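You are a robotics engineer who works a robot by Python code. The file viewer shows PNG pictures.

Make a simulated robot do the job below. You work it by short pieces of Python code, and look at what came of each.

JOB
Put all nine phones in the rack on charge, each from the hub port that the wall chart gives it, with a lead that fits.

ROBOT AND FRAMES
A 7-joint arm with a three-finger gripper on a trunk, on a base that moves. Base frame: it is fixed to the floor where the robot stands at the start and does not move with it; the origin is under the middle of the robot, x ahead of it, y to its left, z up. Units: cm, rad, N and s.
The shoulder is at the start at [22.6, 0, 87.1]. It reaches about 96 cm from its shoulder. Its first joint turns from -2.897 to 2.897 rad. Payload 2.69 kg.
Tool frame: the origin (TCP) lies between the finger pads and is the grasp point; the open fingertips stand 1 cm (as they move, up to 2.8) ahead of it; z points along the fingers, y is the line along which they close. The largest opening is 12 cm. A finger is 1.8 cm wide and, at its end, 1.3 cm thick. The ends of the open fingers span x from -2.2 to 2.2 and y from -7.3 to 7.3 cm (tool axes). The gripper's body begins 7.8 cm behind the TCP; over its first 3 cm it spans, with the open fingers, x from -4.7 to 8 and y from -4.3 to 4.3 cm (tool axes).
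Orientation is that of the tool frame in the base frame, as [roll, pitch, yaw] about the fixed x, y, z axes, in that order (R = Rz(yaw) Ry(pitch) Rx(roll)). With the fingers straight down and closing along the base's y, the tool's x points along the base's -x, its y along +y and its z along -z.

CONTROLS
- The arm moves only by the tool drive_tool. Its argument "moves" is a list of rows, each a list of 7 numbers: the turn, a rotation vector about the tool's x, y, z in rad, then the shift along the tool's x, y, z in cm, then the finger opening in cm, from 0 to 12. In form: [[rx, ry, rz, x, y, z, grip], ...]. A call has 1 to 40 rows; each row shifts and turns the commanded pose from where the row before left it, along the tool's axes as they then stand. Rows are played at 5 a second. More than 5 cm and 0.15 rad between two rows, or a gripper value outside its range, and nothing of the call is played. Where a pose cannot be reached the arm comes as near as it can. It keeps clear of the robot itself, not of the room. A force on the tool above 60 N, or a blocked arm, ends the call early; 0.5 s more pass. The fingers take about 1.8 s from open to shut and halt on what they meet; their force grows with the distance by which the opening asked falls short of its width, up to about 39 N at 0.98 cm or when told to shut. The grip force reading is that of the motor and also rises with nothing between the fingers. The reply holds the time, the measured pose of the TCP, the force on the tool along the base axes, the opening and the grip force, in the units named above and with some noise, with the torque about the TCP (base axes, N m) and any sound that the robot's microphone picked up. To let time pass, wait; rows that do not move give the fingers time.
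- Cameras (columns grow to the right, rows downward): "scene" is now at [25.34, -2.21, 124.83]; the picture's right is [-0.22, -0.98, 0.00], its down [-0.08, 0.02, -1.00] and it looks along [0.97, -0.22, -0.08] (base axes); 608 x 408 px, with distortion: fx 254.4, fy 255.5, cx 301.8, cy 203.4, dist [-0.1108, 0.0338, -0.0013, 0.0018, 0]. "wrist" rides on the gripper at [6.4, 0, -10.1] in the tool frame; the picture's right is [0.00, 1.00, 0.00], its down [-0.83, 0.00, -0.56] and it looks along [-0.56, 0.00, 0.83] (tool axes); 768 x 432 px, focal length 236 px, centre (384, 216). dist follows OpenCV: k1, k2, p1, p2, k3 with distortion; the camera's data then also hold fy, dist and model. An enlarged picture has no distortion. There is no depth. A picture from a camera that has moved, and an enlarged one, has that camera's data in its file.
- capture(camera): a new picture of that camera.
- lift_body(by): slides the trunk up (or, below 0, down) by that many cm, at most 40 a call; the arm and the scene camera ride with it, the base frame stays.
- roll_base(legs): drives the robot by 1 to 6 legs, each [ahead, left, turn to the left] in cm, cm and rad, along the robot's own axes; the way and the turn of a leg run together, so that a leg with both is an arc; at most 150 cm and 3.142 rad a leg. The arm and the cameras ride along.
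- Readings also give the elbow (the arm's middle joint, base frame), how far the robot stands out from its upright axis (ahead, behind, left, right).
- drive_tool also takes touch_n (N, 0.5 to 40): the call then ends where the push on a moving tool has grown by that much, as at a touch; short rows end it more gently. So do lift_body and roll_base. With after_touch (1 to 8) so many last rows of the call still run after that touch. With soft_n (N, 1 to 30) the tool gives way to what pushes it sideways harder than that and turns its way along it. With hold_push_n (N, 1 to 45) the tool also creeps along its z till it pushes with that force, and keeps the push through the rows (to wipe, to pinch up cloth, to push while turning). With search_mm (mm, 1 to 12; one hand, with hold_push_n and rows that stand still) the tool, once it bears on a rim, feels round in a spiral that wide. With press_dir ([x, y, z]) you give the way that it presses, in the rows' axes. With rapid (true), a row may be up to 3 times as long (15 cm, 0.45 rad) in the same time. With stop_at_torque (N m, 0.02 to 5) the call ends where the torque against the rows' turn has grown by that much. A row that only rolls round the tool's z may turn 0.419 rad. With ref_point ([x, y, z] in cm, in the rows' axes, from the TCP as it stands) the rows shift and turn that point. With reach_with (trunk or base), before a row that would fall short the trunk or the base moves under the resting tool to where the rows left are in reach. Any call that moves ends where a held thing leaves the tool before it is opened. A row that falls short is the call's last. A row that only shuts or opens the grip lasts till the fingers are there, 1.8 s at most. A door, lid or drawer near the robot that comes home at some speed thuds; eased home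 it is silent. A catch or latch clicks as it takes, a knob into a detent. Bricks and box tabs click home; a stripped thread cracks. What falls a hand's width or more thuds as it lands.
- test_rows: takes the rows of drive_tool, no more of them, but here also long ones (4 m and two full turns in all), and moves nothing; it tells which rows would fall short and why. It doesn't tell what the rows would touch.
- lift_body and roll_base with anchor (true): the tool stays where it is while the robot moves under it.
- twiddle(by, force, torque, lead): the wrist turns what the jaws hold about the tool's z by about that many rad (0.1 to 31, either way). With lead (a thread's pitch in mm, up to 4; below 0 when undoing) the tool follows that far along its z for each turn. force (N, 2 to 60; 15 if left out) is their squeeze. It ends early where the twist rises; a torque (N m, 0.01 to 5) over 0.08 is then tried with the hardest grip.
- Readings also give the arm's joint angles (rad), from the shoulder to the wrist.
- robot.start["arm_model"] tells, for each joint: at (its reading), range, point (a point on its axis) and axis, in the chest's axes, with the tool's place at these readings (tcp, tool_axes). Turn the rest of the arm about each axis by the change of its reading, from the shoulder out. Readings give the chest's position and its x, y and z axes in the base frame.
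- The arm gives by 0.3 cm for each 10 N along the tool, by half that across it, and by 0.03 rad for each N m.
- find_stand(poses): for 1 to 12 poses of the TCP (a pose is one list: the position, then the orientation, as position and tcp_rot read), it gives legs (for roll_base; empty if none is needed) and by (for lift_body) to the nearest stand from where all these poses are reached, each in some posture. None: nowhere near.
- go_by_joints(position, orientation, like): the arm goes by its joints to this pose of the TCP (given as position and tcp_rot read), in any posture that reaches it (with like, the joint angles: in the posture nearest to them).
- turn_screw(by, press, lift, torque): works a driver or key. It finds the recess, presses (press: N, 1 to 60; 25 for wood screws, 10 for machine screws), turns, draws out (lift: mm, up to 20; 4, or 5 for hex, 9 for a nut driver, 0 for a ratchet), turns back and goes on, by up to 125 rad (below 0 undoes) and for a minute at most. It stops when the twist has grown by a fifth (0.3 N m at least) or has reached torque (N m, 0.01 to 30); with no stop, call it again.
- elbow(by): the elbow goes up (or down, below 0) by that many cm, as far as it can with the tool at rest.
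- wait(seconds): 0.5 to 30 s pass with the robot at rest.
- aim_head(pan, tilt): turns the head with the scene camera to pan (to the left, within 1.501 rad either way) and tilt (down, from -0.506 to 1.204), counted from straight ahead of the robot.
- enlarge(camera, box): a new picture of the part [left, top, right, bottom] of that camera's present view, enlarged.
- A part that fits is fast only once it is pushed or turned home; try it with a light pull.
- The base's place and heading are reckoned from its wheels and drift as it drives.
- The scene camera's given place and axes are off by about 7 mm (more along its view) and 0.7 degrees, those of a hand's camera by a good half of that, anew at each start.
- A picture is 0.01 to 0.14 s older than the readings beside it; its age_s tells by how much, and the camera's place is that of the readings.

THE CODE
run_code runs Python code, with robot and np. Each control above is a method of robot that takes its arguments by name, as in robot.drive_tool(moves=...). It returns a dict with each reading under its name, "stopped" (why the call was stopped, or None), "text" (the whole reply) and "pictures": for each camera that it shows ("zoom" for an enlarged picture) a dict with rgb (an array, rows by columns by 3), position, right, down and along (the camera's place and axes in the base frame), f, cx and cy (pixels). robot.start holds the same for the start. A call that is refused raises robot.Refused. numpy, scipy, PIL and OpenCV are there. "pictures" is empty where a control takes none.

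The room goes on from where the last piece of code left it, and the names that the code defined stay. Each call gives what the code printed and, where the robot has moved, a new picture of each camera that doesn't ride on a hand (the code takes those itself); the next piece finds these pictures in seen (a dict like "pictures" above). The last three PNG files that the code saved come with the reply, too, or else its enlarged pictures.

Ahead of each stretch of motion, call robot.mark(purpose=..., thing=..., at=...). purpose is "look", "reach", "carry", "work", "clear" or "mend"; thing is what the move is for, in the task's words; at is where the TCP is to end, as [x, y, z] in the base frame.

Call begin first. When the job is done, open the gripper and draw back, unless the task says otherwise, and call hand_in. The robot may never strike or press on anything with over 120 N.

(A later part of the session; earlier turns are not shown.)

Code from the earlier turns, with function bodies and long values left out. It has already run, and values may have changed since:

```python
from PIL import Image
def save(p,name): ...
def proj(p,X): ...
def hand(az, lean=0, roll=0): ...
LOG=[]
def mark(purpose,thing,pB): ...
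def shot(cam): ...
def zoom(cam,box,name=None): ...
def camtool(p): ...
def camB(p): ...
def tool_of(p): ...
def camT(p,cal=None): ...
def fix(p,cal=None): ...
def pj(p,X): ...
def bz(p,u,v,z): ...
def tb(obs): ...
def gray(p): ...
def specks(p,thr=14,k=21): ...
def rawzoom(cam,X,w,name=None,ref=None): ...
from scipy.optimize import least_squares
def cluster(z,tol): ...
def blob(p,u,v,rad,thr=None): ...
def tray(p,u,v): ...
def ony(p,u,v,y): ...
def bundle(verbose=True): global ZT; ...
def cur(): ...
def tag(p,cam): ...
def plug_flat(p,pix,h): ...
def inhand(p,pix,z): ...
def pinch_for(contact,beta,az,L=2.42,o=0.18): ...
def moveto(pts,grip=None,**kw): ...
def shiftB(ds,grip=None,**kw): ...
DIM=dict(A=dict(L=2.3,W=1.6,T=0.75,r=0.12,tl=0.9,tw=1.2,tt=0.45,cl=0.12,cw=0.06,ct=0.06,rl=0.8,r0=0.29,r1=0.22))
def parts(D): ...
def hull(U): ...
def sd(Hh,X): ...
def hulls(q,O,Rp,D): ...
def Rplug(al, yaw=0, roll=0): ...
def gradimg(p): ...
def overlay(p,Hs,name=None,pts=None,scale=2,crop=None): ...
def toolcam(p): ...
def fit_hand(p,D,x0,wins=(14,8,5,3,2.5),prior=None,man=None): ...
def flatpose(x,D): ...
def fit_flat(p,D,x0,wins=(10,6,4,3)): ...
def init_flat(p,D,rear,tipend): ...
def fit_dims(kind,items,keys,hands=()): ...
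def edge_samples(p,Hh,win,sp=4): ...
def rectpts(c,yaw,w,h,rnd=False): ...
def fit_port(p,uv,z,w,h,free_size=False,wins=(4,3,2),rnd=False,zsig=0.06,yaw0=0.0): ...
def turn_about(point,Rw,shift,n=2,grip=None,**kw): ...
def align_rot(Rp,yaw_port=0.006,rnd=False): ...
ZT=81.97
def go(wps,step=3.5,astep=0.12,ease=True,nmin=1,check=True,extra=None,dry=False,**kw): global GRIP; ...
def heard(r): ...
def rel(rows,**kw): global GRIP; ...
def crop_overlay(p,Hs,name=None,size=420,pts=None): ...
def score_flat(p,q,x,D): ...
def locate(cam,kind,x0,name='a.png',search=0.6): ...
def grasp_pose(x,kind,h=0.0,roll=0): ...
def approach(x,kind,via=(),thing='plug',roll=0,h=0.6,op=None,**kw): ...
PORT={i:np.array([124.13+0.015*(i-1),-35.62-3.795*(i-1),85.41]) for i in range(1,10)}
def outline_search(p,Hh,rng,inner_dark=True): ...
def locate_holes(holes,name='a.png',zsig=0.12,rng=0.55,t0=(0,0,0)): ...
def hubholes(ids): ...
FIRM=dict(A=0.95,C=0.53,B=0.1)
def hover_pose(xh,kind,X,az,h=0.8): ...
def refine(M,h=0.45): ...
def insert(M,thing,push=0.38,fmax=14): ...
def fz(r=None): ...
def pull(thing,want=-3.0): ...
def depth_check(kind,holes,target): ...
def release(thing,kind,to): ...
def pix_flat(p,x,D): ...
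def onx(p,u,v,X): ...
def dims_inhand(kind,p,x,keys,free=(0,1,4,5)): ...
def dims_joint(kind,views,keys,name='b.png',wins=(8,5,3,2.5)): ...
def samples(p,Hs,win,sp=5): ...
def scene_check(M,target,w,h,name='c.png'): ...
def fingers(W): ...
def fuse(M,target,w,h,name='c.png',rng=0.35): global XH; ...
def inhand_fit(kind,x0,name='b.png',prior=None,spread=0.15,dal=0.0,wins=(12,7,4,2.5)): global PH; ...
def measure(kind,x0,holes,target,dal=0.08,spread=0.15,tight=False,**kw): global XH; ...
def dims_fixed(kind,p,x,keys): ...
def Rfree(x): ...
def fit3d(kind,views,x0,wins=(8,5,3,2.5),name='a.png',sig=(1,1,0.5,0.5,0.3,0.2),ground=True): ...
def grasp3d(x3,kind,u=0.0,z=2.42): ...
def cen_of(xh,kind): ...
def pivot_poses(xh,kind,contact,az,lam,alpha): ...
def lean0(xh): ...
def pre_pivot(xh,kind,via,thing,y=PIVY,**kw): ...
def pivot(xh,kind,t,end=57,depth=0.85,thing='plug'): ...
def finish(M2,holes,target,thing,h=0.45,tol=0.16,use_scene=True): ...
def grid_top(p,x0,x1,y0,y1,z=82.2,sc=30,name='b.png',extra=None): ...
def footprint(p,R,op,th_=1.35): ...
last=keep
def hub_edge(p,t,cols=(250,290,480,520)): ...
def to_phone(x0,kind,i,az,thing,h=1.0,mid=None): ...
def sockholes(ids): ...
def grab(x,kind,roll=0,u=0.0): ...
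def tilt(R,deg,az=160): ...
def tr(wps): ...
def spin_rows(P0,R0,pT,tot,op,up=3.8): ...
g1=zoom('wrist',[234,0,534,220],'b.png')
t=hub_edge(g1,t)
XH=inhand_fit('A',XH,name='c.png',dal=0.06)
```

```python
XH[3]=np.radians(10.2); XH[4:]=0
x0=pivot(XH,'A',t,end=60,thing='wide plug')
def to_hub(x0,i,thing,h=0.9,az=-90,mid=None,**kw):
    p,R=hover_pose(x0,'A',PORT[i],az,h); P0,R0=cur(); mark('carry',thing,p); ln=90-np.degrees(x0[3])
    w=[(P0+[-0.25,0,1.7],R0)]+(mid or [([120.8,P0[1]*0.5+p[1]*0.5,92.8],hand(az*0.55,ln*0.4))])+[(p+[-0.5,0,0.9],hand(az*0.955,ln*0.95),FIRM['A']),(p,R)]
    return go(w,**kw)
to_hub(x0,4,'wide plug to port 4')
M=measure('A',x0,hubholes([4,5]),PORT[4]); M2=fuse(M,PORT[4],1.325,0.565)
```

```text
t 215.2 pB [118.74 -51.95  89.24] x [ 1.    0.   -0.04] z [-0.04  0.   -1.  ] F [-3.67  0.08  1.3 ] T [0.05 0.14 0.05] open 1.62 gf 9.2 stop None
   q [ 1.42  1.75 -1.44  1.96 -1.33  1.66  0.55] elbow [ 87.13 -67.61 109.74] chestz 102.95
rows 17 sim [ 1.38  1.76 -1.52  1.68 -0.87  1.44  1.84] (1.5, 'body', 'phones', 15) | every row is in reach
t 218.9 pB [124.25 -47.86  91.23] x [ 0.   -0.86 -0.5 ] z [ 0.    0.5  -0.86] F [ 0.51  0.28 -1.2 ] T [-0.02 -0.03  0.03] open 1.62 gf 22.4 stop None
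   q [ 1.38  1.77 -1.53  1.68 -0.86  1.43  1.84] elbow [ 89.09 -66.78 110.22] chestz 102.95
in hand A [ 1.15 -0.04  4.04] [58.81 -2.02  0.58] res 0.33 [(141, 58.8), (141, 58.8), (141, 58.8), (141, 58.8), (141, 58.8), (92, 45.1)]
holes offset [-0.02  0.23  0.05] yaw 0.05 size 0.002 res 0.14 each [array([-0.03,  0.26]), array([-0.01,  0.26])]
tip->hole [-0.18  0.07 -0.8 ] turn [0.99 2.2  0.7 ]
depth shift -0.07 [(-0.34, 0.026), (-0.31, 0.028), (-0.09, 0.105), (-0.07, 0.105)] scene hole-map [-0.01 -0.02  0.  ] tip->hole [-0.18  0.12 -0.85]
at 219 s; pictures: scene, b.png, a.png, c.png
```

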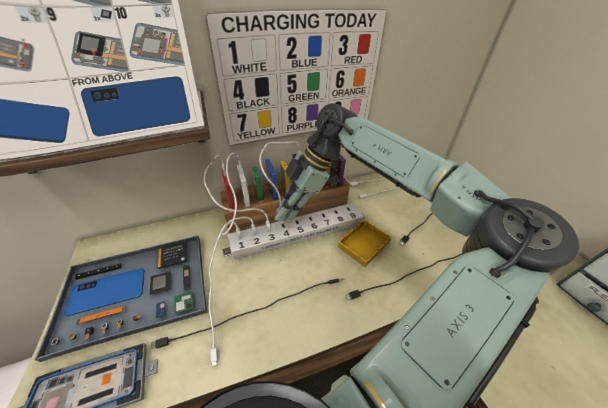

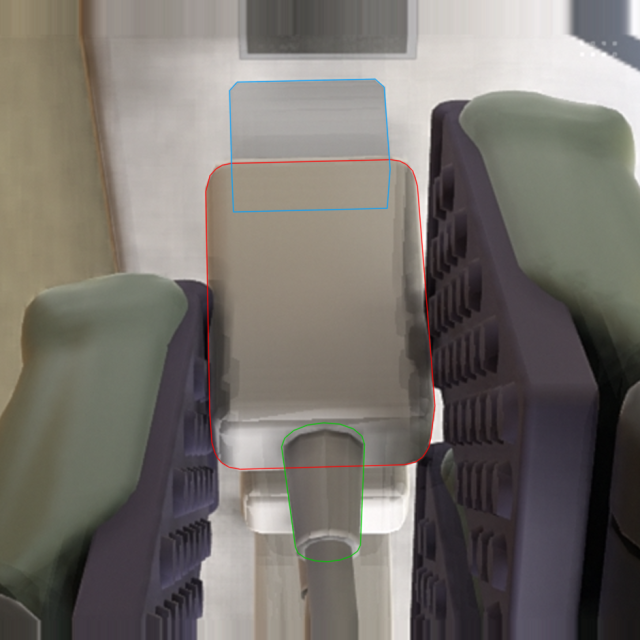

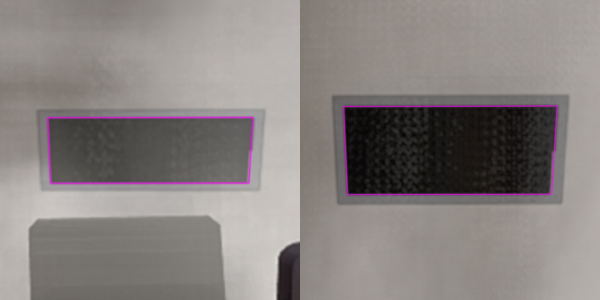

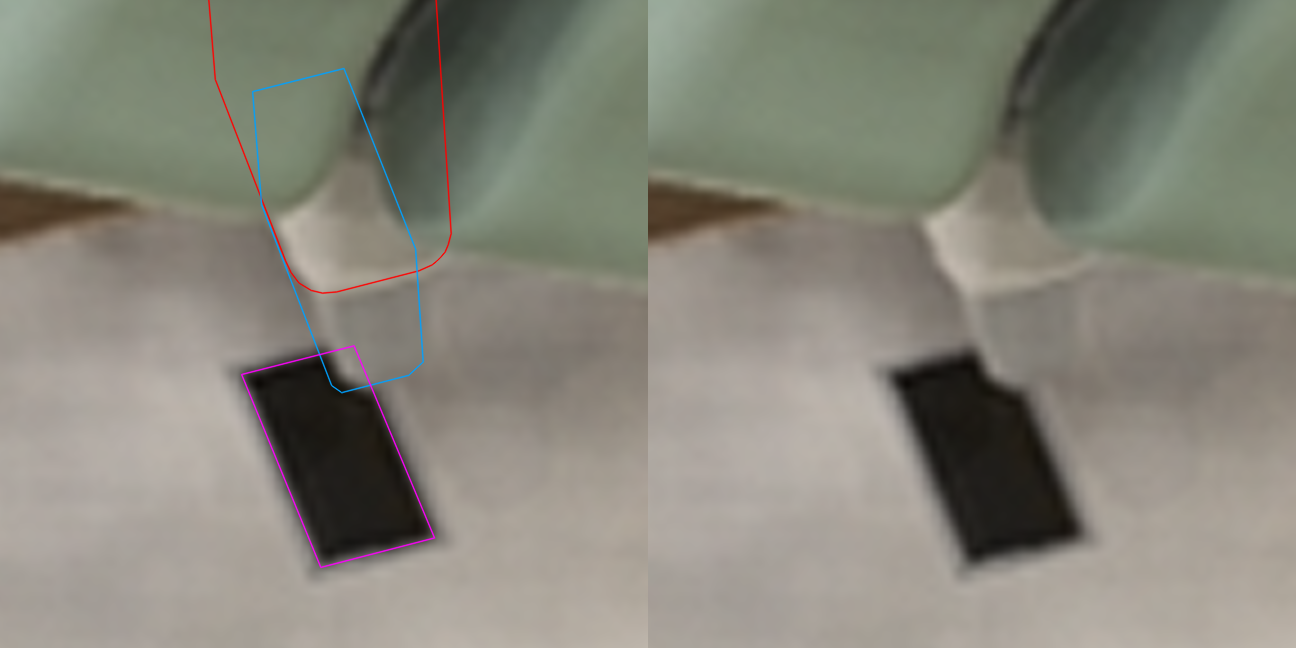

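```python
M5,ok=finish(M2,hubholes([4,5]),PORT[4],'wide plug into port 4'); print(ok)
p2=zoom('scene',[170,110,430,330],'a.png')
```

```text
t 219.9 pB [124.34 -47.81  90.71] x [-0.01 -0.86 -0.51] z [-0.03  0.51 -0.86] F [ 0.21 -0.24  0.5 ] T [-0.01 -0.03  0.  ] open 1.62 gf 22.8 stop None
   q [ 1.35  1.76 -1.55  1.65 -0.85  1.46  1.83] elbow [ 89.96 -66.89 110.  ] chestz 102.95
in hand A [ 1.15 -0.04  4.03] [58.74 -2.01  0.52] res 0.39 [(123, 58.7)]
holes offset [ 0.05  0.23 -0.02] yaw -0.06 size 0.002 res 0.17 each [array([0.05, 0.2 ]), array([0.05, 0.22])]
tip->hole [-0.   -0.04 -0.37] turn [0.34 0.05 0.14]
depth shift -0.07 [(-0.33, 0.042), (-0.3, 0.042), (-0.09, 0.177), (-0.07, 0.177), (0.04, 0.146), (0.09, 0.132)] scene hole-map [-0.02 -0.02  0.  ] tip->hole [-0.01  0.01 -0.42]
final [-0.  -0.  -0.4]
t 222.3 pB [124.43 -47.83  89.57] x [-0.01 -0.86 -0.52] z [-0.03  0.52 -0.85] F [0.2  1.51 9.9 ] T [ 0.17 -0.04  0.  ] open 1.62 gf 22.9 stop None
   q [ 1.35  1.74 -1.57  1.65 -0.86  1.45  1.82] elbow [ 89.71 -66.93 109.17] chestz 103.01
   ['heard: snap']
   ['heard: snap']
t 223.2 pB [124.31 -47.8   89.44] x [-0.01 -0.86 -0.52] z [-0.03  0.52 -0.86] F [ 1.27  2.15 -2.1 ] T [ 0.14 -0.06 -0.01] open 1.62 gf 23.5 stop None
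   q [ 1.35  1.75 -1.57  1.66 -0.86  1.45  1.83] elbow [ 89.37 -67.09 109.32] chestz 102.96
True
at 223 s; pictures: scene, b.png, c.png, a.png
```

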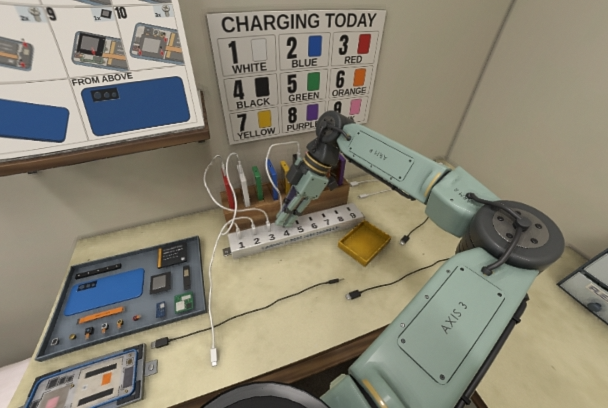

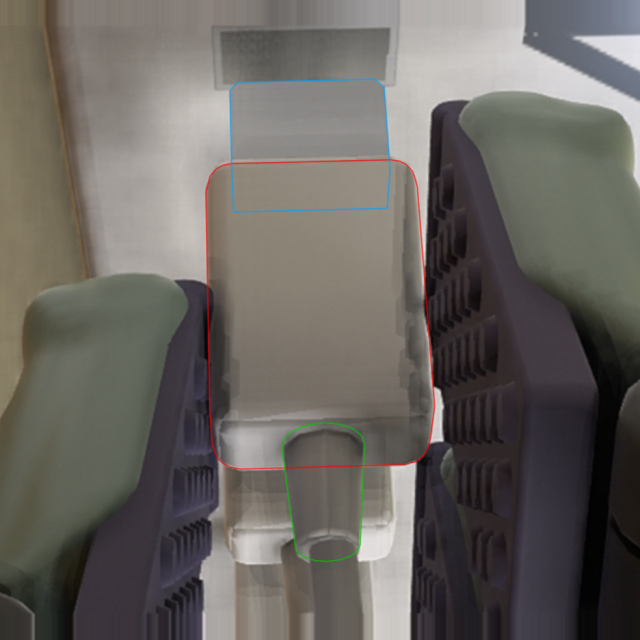

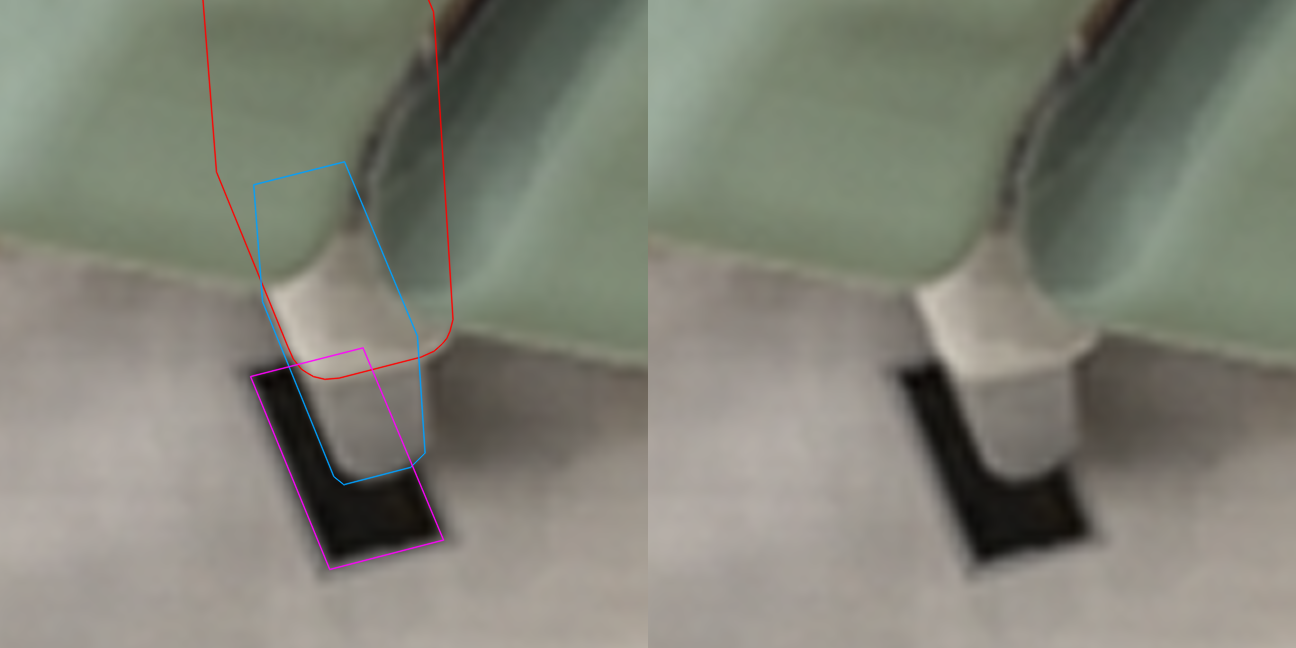

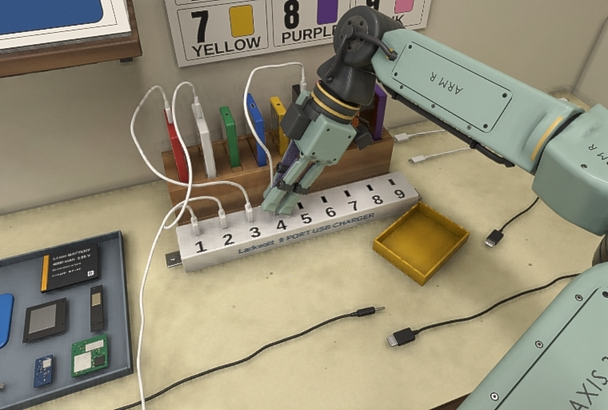

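```python
s=shot('scene'); X=bz(s,352,295,ZT+0.4); print(X)
p=rawzoom('scene',X+[1.5,1,0],100,'b.png',ref=s)
print([bz(p2,*u,83.8).round(1) for u in [(373,241),(424,273),(467,232),(421,202)]])
xw,pp=locate('scene','A',[X[0]-0.2,X[1]+0.6,np.radians(90)],'a.png',search=1.0)
pg,Rg=grasp_pose(xw,'A'); print(pg)
grid_top(s,92,128,-100,-30,sc=12,name='c.png',extra=footprint(pg,Rg,3.0));
```

```text
[102.12 -56.01  82.37]
[array([115.6, -58.8,  83.8]), array([108.5, -62.9,  83.8]), array([112.6, -72.4,  83.8]), array([120.1, -69.2,  83.8])]
scene A [101.98 -55.49] 92.1 res 0.52 scores [63, 63, 62, 51, 47, 47, 33]
[102.06 -57.86  84.82]
at 223 s; pictures: b.png, a.png, c.png
```

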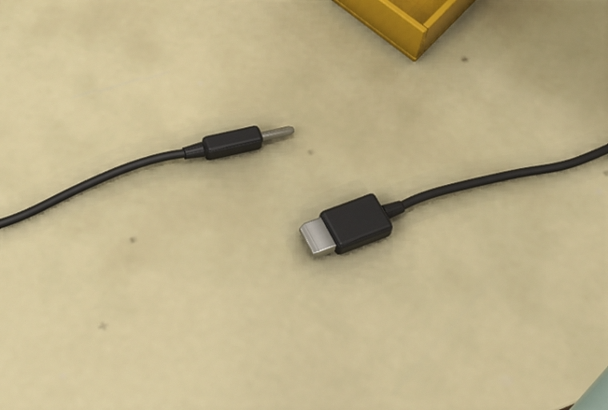

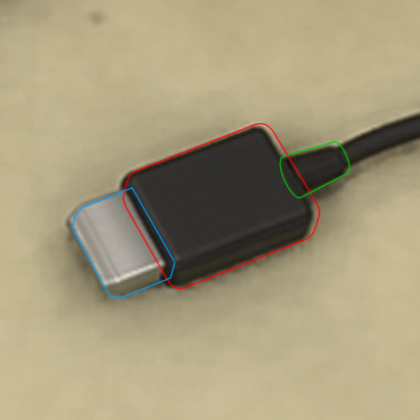

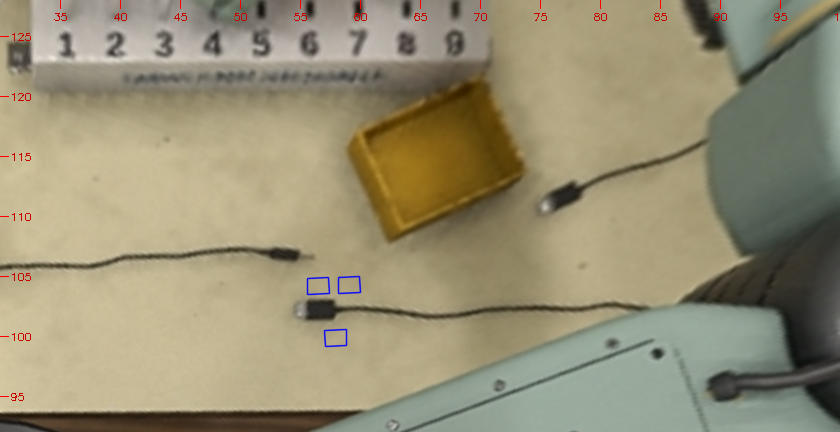

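```python
via=release('wide plug in port 4','A',[118,-54,94])
xw=approach(xw,'A',via+[([117.5,-54,94.5],hand(-55,12),3.0),([107,-57.3,92.5],hand(35,0))],'wide plug of a black lead',astep=0.135)
p2=zoom('scene',[170,110,430,330],'b.png')
```

```text
t 224.2 pB [124.45 -48.03  89.41] x [-0.01 -0.86 -0.51] z [-0.03  0.51 -0.86] F [-0.76  0.1  -0.8 ] T [-0.02  0.01  0.  ] open 2.92 gf 0.1 stop None
   q [ 1.35  1.75 -1.57  1.65 -0.86  1.45  1.83] elbow [ 89.61 -67.04 109.17] chestz 102.98
rows 29 sim [ 1.94  1.4  -1.3   2.34 -1.51  1.88 -1.22] (0.8, 'body', 'phones', 0) | every row is in reach
t 230.5 pB [101.96 -57.68  85.45] x [-0.04  1.    0.  ] z [ 0.  0. -1.] F [-0.17 -0.48  0.7 ] T [-0.02 -0.03 -0.02] open 2.92 gf 0.1 stop None
   q [ 1.99  1.6  -1.41  2.35 -1.44  1.66 -1.24] elbow [ 67.1  -67.06 105.03] chestz 103.46
wrist A [102.14 -55.56] 90.8 res 1.01 scores [145, 134, 134, 130, 104, 78, 73]
at 230 s; pictures: scene, a.png, b.png
```

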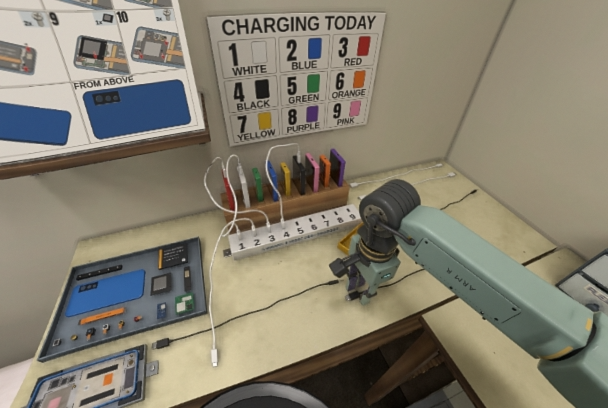

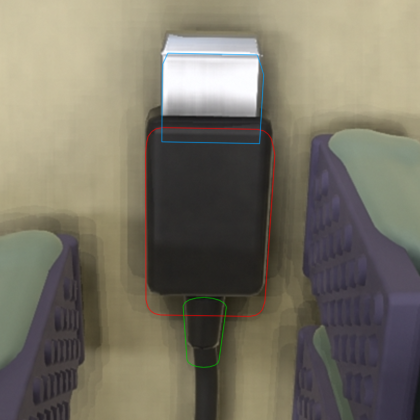

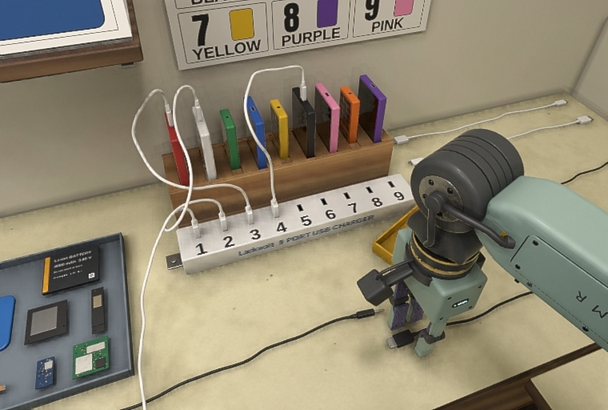

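```python
xw2,pw=locate('wrist','A',xw+[0,0.25,0],'a.png',search=0.1)
x3=fit3d('A',[(pw,np.zeros(3))],[xw2[0],xw2[1],ZT+0.4,xw2[2],0.0,0],name='b.png',ground=False)
```

```text
wrist A [102.14 -55.4 ] 90.7 res 0.88 scores [135, 135, 135, 135, 135, 135, 134]
3d [102.15 -55.49  81.81] [91.17  2.69 -3.99] 0.64
at 230 s; pictures: a.png, b.png
```

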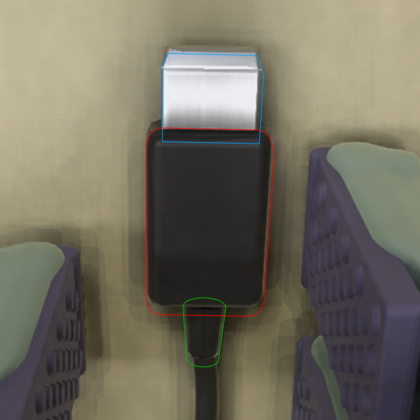

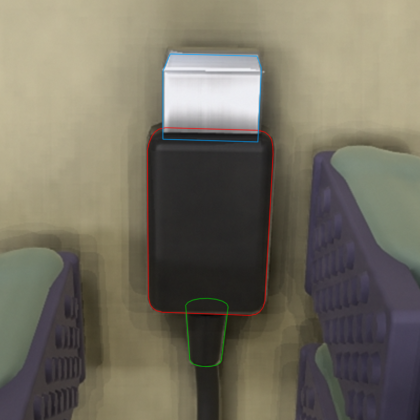

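```python
xw3=xw2+[0,0.09,0]; XH=grab(xw3,'A')
```

```text
grab corr [-0.    0.21  0.  ] 0.63 [ 0.   -0.    1.37]
t 233.4 pB [102.19 -57.68  84.91] x [-0.01  1.    0.  ] z [ 0.  0. -1.] F [ 0.18 -0.69 -0.5 ] T [0.02 0.01 0.  ] open 1.57 gf 9.4 stop None
   q [ 1.98  1.6  -1.43  2.35 -1.45  1.65 -1.21] elbow [ 67.18 -67.1  105.28] chestz 103.46
in hand A [2.17 0.   3.01] [ 2.86 -0.7  -1.27] res 0.62 [(126, 2.9), (125, 4.0), (123, 7.7)]
at 233 s; pictures: scene, b.png
```

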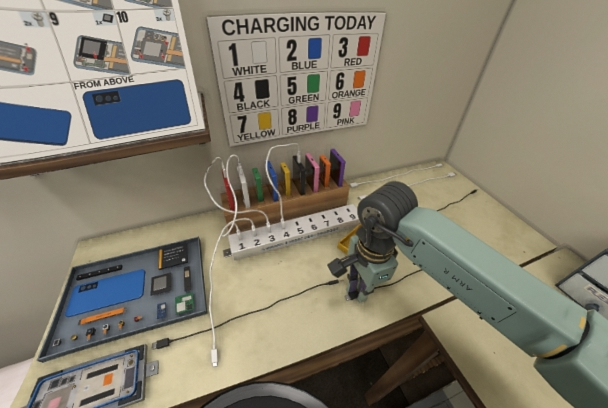

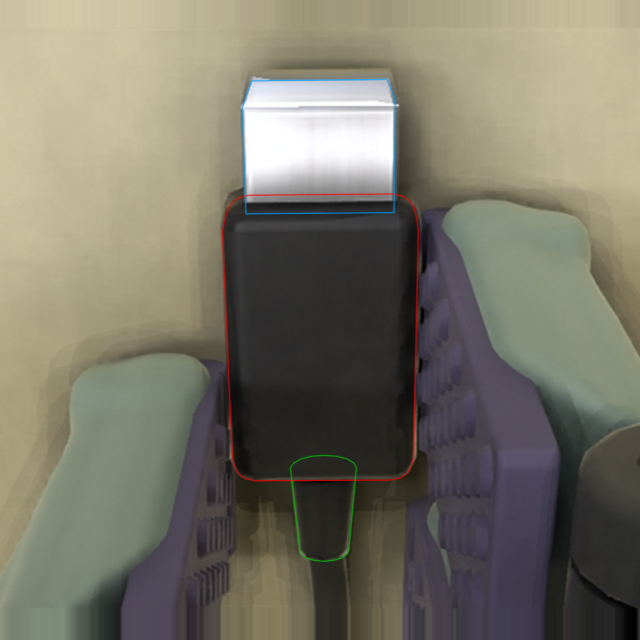

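```python
print(last['text']); 
P0,R0=cur(); p=rawzoom('scene',P0-[0,0,2],100,'a.png'); q=fix(p)
Hs={('f%d'%i):hull(proj(q,P0+V@R0.T)) for i,V in enumerate(fingers(1.57))}
u=proj(q,P0+R0@[1,0,2]); box=(int(u[0]-90),int(u[1]-80),int(u[0]+90),int(u[1]+60))
H1={k:hull(proj(q,P0+R0@XH[:3]+V@(R0@Rplug(*XH[3:])).T)) for k,V in parts(DIM['A']).items()}
Image.fromarray(np.hstack([overlay(p,H1,scale=4,crop=box),overlay(p,{},scale=4,crop=box)])).save('a.png')
print([ (r['time'],[l for l in r['text'].split('\n') if 'touch' in l]) for r in LOG if 'touch' in r['text']])
save(shot('wrist'),'b.png')
```

```text
time: 233.4
position: [117.29, 2.55, 84.79]
tcp_rot: [3.138, 0.002, 2.113]
wrist_force: [0.5, -0.5, -0.5]
mean force: [0.0, -0.22, 0.15]
torque: [0.01, 0.02, 0.0]
opening: 1.57
grip_force: 9.4
joint angles: [1.983, 1.6, -1.428, 2.353, -1.45, 1.649, -1.21]
elbow: [92.0, -23.47, 105.28]
joints allow a turn about the tool's z of: [4.189, -1.745]
a touch in row 6; it went on from row 9
trunk travel left (down, up): [-61.2, 0.1]
robot x, y, heading: [65.29, 0.77, 0.528]
stands out: [50.8, 30.6, 30.6, 40.8]
chest position: [76.06, 6.87, 103.46]
chest axes: [[0.8654, 0.5011, 0.0], [-0.5011, 0.8654, 0.0], [0.0, 0.0, 1.0]]
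head pan, tilt: [-0.332, 0.738]
[(57.2, ['a touch in row 7; it went on from row 9']), (83.2, ['a touch in row 7; it went on from row 9']), (132.6, ['a touch in row 6; it went on from row 9']), (163.7, ['a touch in row 6; it went on from row 9']), (197.6, ['a touch in row 7; it went on from row 9']), (233.4, ['a touch in row 6; it went on from row 9'])]
at 233 s; pictures: a.png, b.png
```

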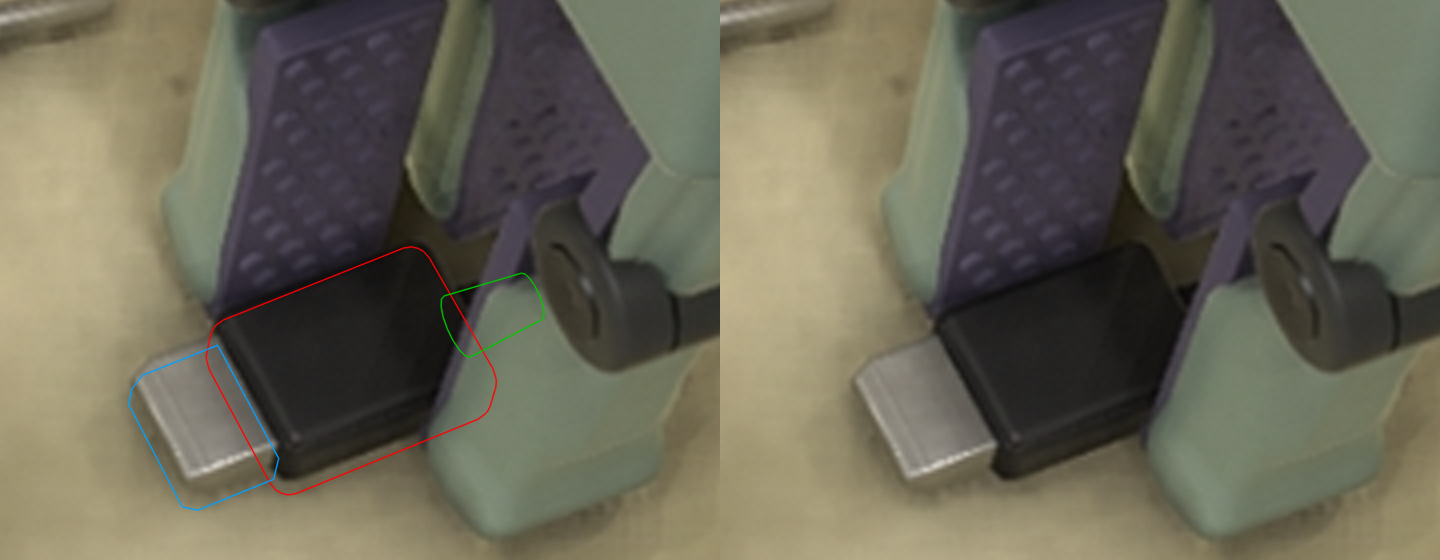

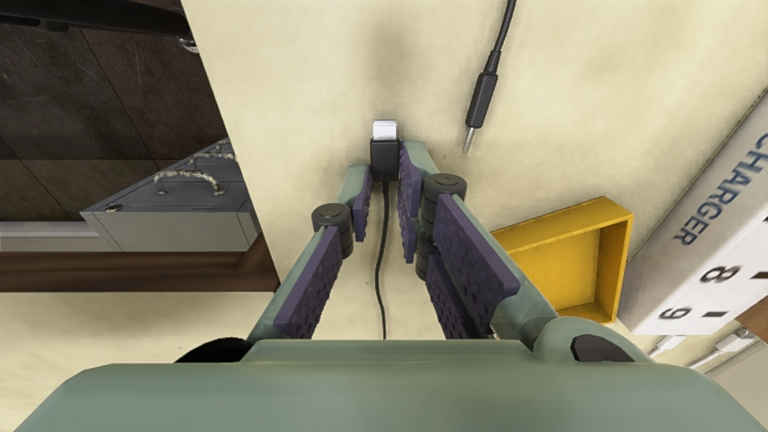

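```python
p=zoom('wrist',[384-64,118,384+64,190]); q=toolcam(p); PK=p
Image.fromarray(p['rgb'][:,234:534]).resize((900,1296),Image.LANCZOS).save('a.png')
print(q['position'],q['along'],q['f'])
```

```text
[ 5.8  -0.07 -9.75] [-0.56  0.    0.83] 1413.7
at 233 s; pictures: a.png
```

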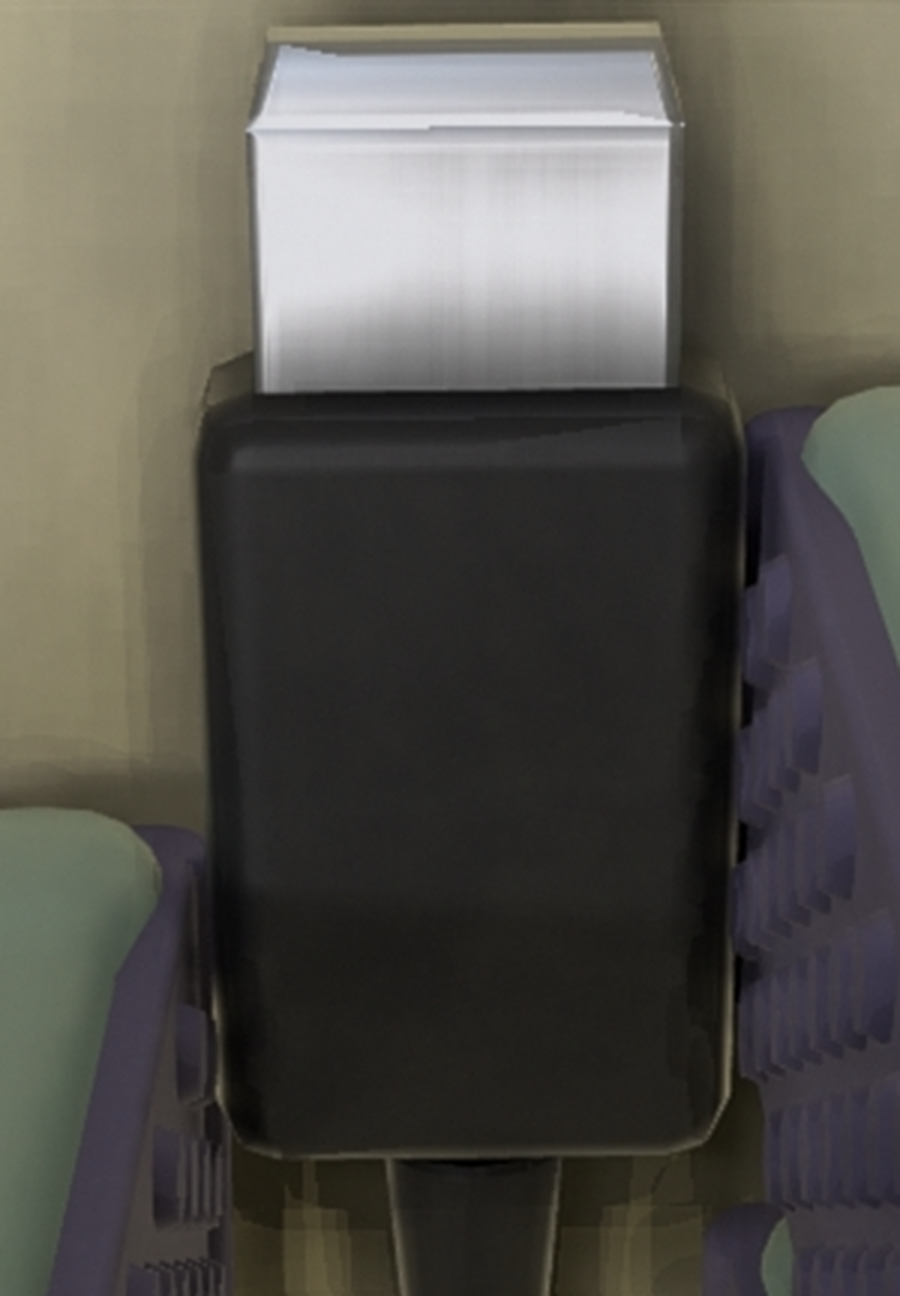

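```python
man=[('body',197,440),('body',746,440),('body',205,760),('body',739,800),('body',214,1050),('body',733,1060),('body',330,1158),('body',620,1156),('body',250,352),('body',700,352),('tip',300,26),('tip',620,23),('tip',248,130),('tip',684,125),('tip',253,340),('tip',682,330)]
man=[(k,234+(x+0.5)/3-0.5,(y+0.5)/3-0.5) for k,x,y in man]
DW=dict(DIM['A'])
def f(x,free):
    D=dict(DW); 
    if free: D['L']=x[3]; D['W']=x[4]; D['tl']=x[5]; D['tw']=x[6]
    Hs=hulls(q,np.array([x[0],x[1],2.5 if free else x[3]]),Rplug(0,x[2],0),D); return D,Hs,np.array([sd(Hs[k],np.array([[u,v]]))[0] for k,u,v in man])
s=least_squares(lambda x:f(x,True)[2],[2.4,0,0,2.3,1.56,0.9,1.2],x_scale=0.01); print(s.x.round(3),s.fun.round(1))
s2=least_squares(lambda x:f(x,False)[2],[2.4,0,0,2.6],x_scale=0.01); print(s2.x.round(3),s2.fun.round(1))
D,Hs,_=f(s.x,True); crop_overlay(p,Hs,'a.png',size=800)
```

```text
[ 2.36  0.01 -0.01  2.35  1.58  0.89  1.19] [-1.   0.2 -0.5  0.   0.9  0.5 -0.2  0.2  0.4 -0.2  0.1 -0.1 -0.1 -0.6  0.7  0.1]
[ 2.33  0.01 -0.01  2.6 ] [-1.2  0.1 -0.6 -0.1  0.8  0.4 -0.1  0.3  0.5 -0.2  0.2 -0.1 -0.2 -0.7  0.6 -0. ]
at 233 s; pictures: a.png
```

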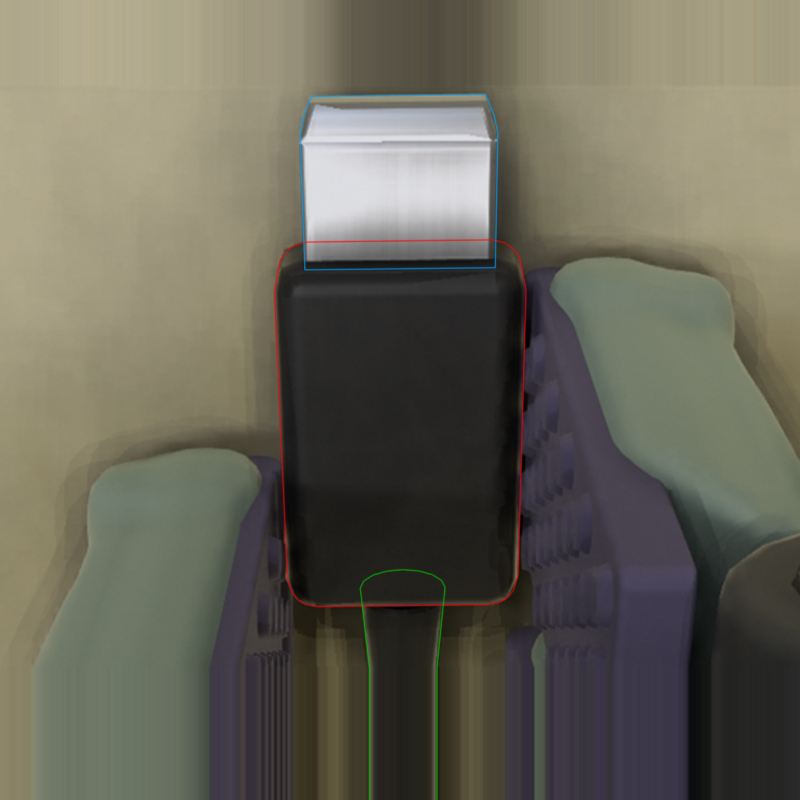

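```python
XH=np.array([2.36,0.0,2.5,0,0,0])
pre_pivot(XH,'A',[([102.8,-53.5,88.0],hand(85)),([106.5,-47.5,90],hand(55,3)),([112.5,-47.5,90.3],hand(15,9))],'wide plug to port 5',y=-50.5)
t,yw,mid=locate_holes(hubholes([5,6])); g1=zoom('wrist',[234,0,534,220],'b.png'); t=hub_edge(g1,t); print(t)
```

```text
rows 17 sim [ 1.32  1.93 -1.65  1.89 -1.13  1.6   0.5 ] (1.6, 'body', 'phones', 16) | every row is in reach
t 237.5 pB [117.15 -50.54  87.43] x [ 0.97 -0.   -0.24] z [-0.24 -0.   -0.97] F [-0.76  0.68  0.5 ] T [ 0.01  0.01 -0.02] open 1.65 gf 9.0 stop None
   q [ 1.33  1.89 -1.62  1.89 -1.16  1.64  0.53] elbow [ 90.22 -65.71 114.28] chestz 103.42
  hole out of view [124.19 -50.8   85.41]
  hole out of view [124.2  -54.59  85.41]
numpy/_core/fromnumeric.py:3860: RuntimeWarning: Mean of empty slice.
  return _methods._mean(a, axis=axis, dtype=dtype,
numpy/_core/_methods.py:144: RuntimeWarning: invalid value encountered in scalar divide
  ret = ret.dtype.type(ret / rcount)
Traceback (most recent call last):
  File "code133", line 3, in <module>
    t,yw,mid=locate_holes(hubholes([5,6])); g1=zoom('wrist',[234,0,534,220],'b.png'); t=hub_edge(g1,t); print(t)
             ~~~~~~~~~~~~^^^^^^^^^^^^^^^^^
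  File "code60", line 28, in locate_holes
    s=least_squares(res,np.r_[np.mean([it[6]-it[2] for it in items],0),0,0],loss='soft_l1',f_scale=0.5,x_scale=0.01); x=s.x
ValueError: Initial guess is outside of provided bounds
at 237 s; pictures: scene
```

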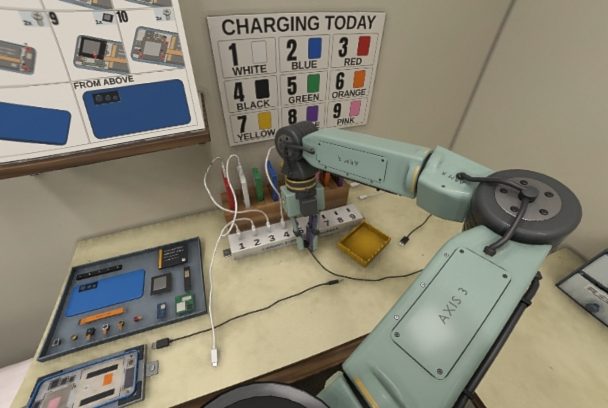

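```python
g1=zoom('wrist',[234,0,534,220],'b.png'); print(cur())
for i in (4,5,6): print(i,pj(g1,PORT[i]-[0.66,0,0]))
t=hub_edge(g1,np.array([0,0,-0.15])); print(t)
inhand_fit('A',XH,name='c.png',dal=0.06);
```

```text
(array([117.15, -50.54,  87.43]), array([[ 0.97, -0.  , -0.24],
       [-0.  , -1.  , -0.  ],
       [-0.24,  0.  , -0.97]]))
4 [179.92  52.58]
5 [400.96  50.72]
6 [622.18  48.85]
edge X [120.41 120.4  120.41 120.4 ] expected 120.47
[-0.    0.   -0.15]
in hand A [ 2.17 -0.01  2.91] [-1.15 -1.01 -0.13] res 0.34 [(120, -1.1), (118, -1.4), (115, 6.7), (115, 6.8), (115, 6.7), (107, -3.4)]
at 237 s; pictures: b.png, c.png
```

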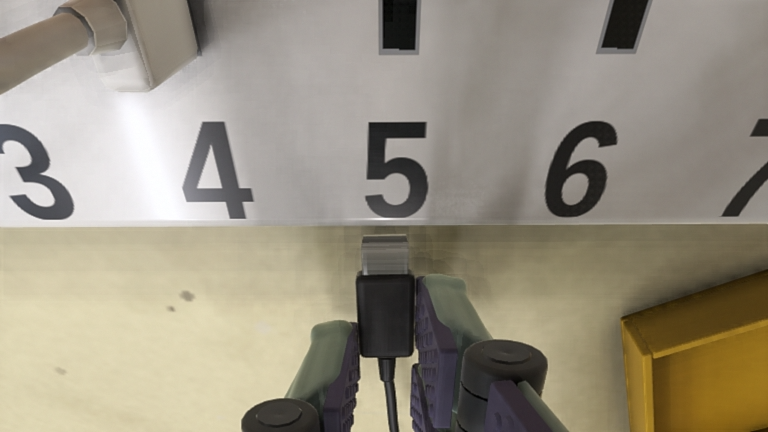

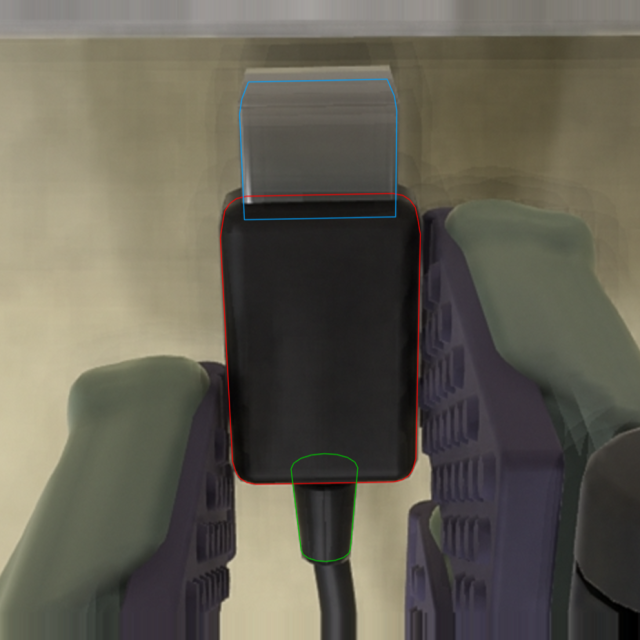

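```python
t=np.array([0.0,0,-0.1])
x0=pivot(XH,'A',t,end=58,thing='wide plug')
to_hub(x0,5,'wide plug to port 5',h=1.0,mid=[([120.8,-52.0,92.8],hand(-52,13))])
M=measure('A',x0,hubholes([5,6]),PORT[5]); print(x0); M2=fuse(M,PORT[5],1.325,0.565,rng=0.7)
```

```text
t 239.7 pB [118.51 -50.58  89.3 ] x [ 1.    0.   -0.04] z [-0.04  0.   -1.  ] F [-2.32  0.21  0.4 ] T [-0.02  0.1  -0.05] open 1.61 gf 10.2 stop None
   q [ 1.42  1.89 -1.53  1.98 -1.24  1.52  0.55] elbow [ 86.85 -66.74 114.78] chestz 103.42
rows 17 sim [ 1.39  1.87 -1.66  1.58 -0.71  1.41  1.65] (1.5, 'body', 'phones', 15) | every row is in reach
t 243.6 pB [124.38 -51.68  91.54] x [-0.   -0.85 -0.53] z [ 0.01  0.53 -0.85] F [ 1.03 -0.03  0.9 ] T [-0.02 -0.01  0.01] open 1.61 gf 22.9 stop None
   q [ 1.39  1.82 -1.61  1.58 -0.77  1.44  1.7 ] elbow [ 88.18 -66.61 112.2 ] chestz 103.5
in hand A [ 1.31 -0.01  4.12] [59.97 -0.82 -0.07] res 0.43 [(128, 60.0), (127, 60.0), (127, 60.0), (127, 60.0), (127, 60.0), (127, 60.0)]
holes offset [-0.03  0.21 -0.01] yaw -0.19 size 0.003 res 0.07 each [array([-0.03,  0.17]), array([-0.04,  0.2 ])]
tip->hole [-0.26  0.   -1.06] turn [-1.82  1.12  0.21]
[1.44 0.   4.05 1.01 0.   0.  ]
depth shift -0.08 [(-0.56, 0.038), (-0.35, 0.042), (-0.23, 0.078), (-0.21, 0.079), (-0.09, 0.11), (0.06, 0.086), (0.16, 0.066), (0.18, 0.066), (0.21, 0.067), (0.23, 0.067), (0.25, 0.067), (0.3, 0.066), (0.43, 0.053), (0.53, 0.055)] scene hole-map [-0.   -0.01  0.  ] tip->hole [-0.26  0.06 -1.11]
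at 244 s; pictures: scene, b.png, a.png, c.png
```

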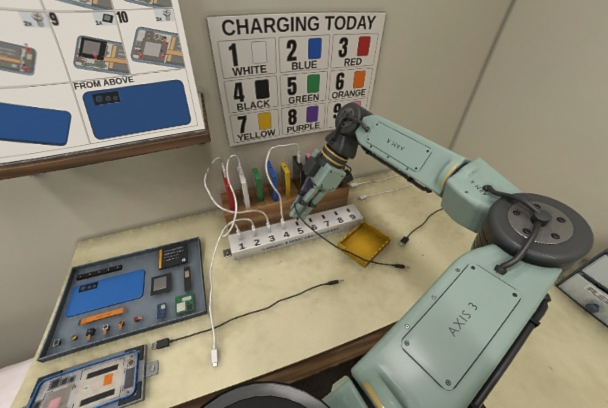

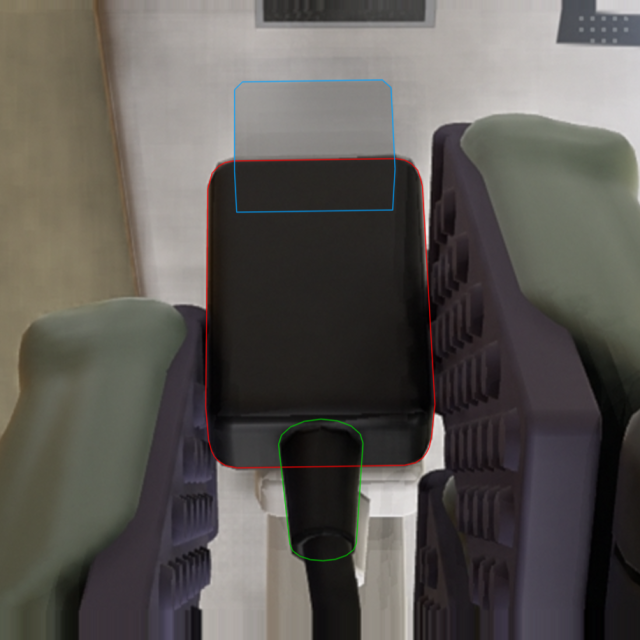

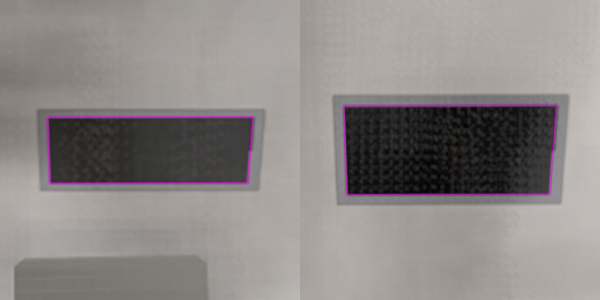

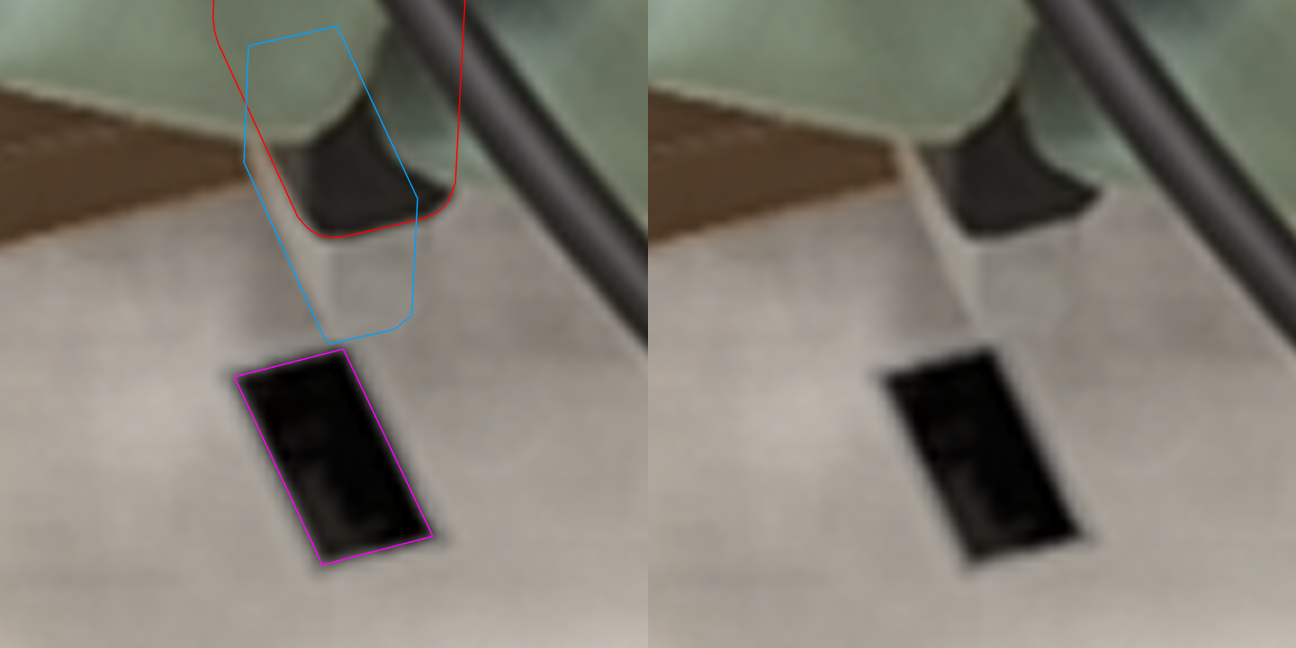

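```python
M5,ok=finish(M2,hubholes([5,6]),PORT[5],'wide plug into port 5'); print(ok)
p2=zoom('scene',[240,130,460,310],'a.png')
```

```text
t 244.3 pB [124.17 -51.46  90.95] x [-0.01 -0.87 -0.5 ] z [-0.01  0.5  -0.87] F [-0.74  0.32 -0.7 ] T [-0.02  0.01  0.  ] open 1.61 gf 23.3 stop None
   q [ 1.38  1.83 -1.63  1.6  -0.79  1.44  1.72] elbow [ 88.59 -66.9  112.66] chestz 103.5
in hand A [ 1.3  -0.01  4.13] [59.86 -0.82 -0.29] res 0.42 [(147, 59.9)]
holes offset [-0.03  0.27 -0.03] yaw 0.03 size 0.002 res 0.29 each [array([-0.03,  0.24]), array([-0.03,  0.25])]
tip->hole [ 0.05  0.   -0.44] turn [ 0.26 -0.03 -0.1 ]
depth shift -0.09 [(-0.33, 0.071), (-0.11, 0.179), (-0.04, 0.161), (0.13, 0.12), (0.26, 0.112), (0.29, 0.113), (0.32, 0.113)] scene hole-map [-0.02  0.   -0.  ] tip->hole [ 0.05  0.07 -0.5 ]
final [ 0.05  0.05 -0.48]
t 246.7 pB [124.37 -51.45  89.68] x [-0.   -0.87 -0.5 ] z [-0.01  0.5  -0.87] F [ 0.46  0.77 10.  ] T [0.08 0.02 0.01] open 1.61 gf 22.9 stop None
   q [ 1.38  1.8  -1.63  1.6  -0.81  1.43  1.72] elbow [ 88.66 -67.2  111.22] chestz 103.38
   ['heard: snap']
   ['heard: snap']
t 247.6 pB [124.31 -51.42  89.64] x [-0.01 -0.87 -0.5 ] z [-0.01  0.5  -0.87] F [ 0.15  0.84 -2.7 ] T [ 0.03 -0.04  0.  ] open 1.61 gf 23.4 stop None
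   q [ 1.38  1.81 -1.63  1.6  -0.81  1.43  1.72] elbow [ 88.83 -66.76 111.6 ] chestz 103.31
True
at 248 s; pictures: scene, b.png, c.png, a.png
```

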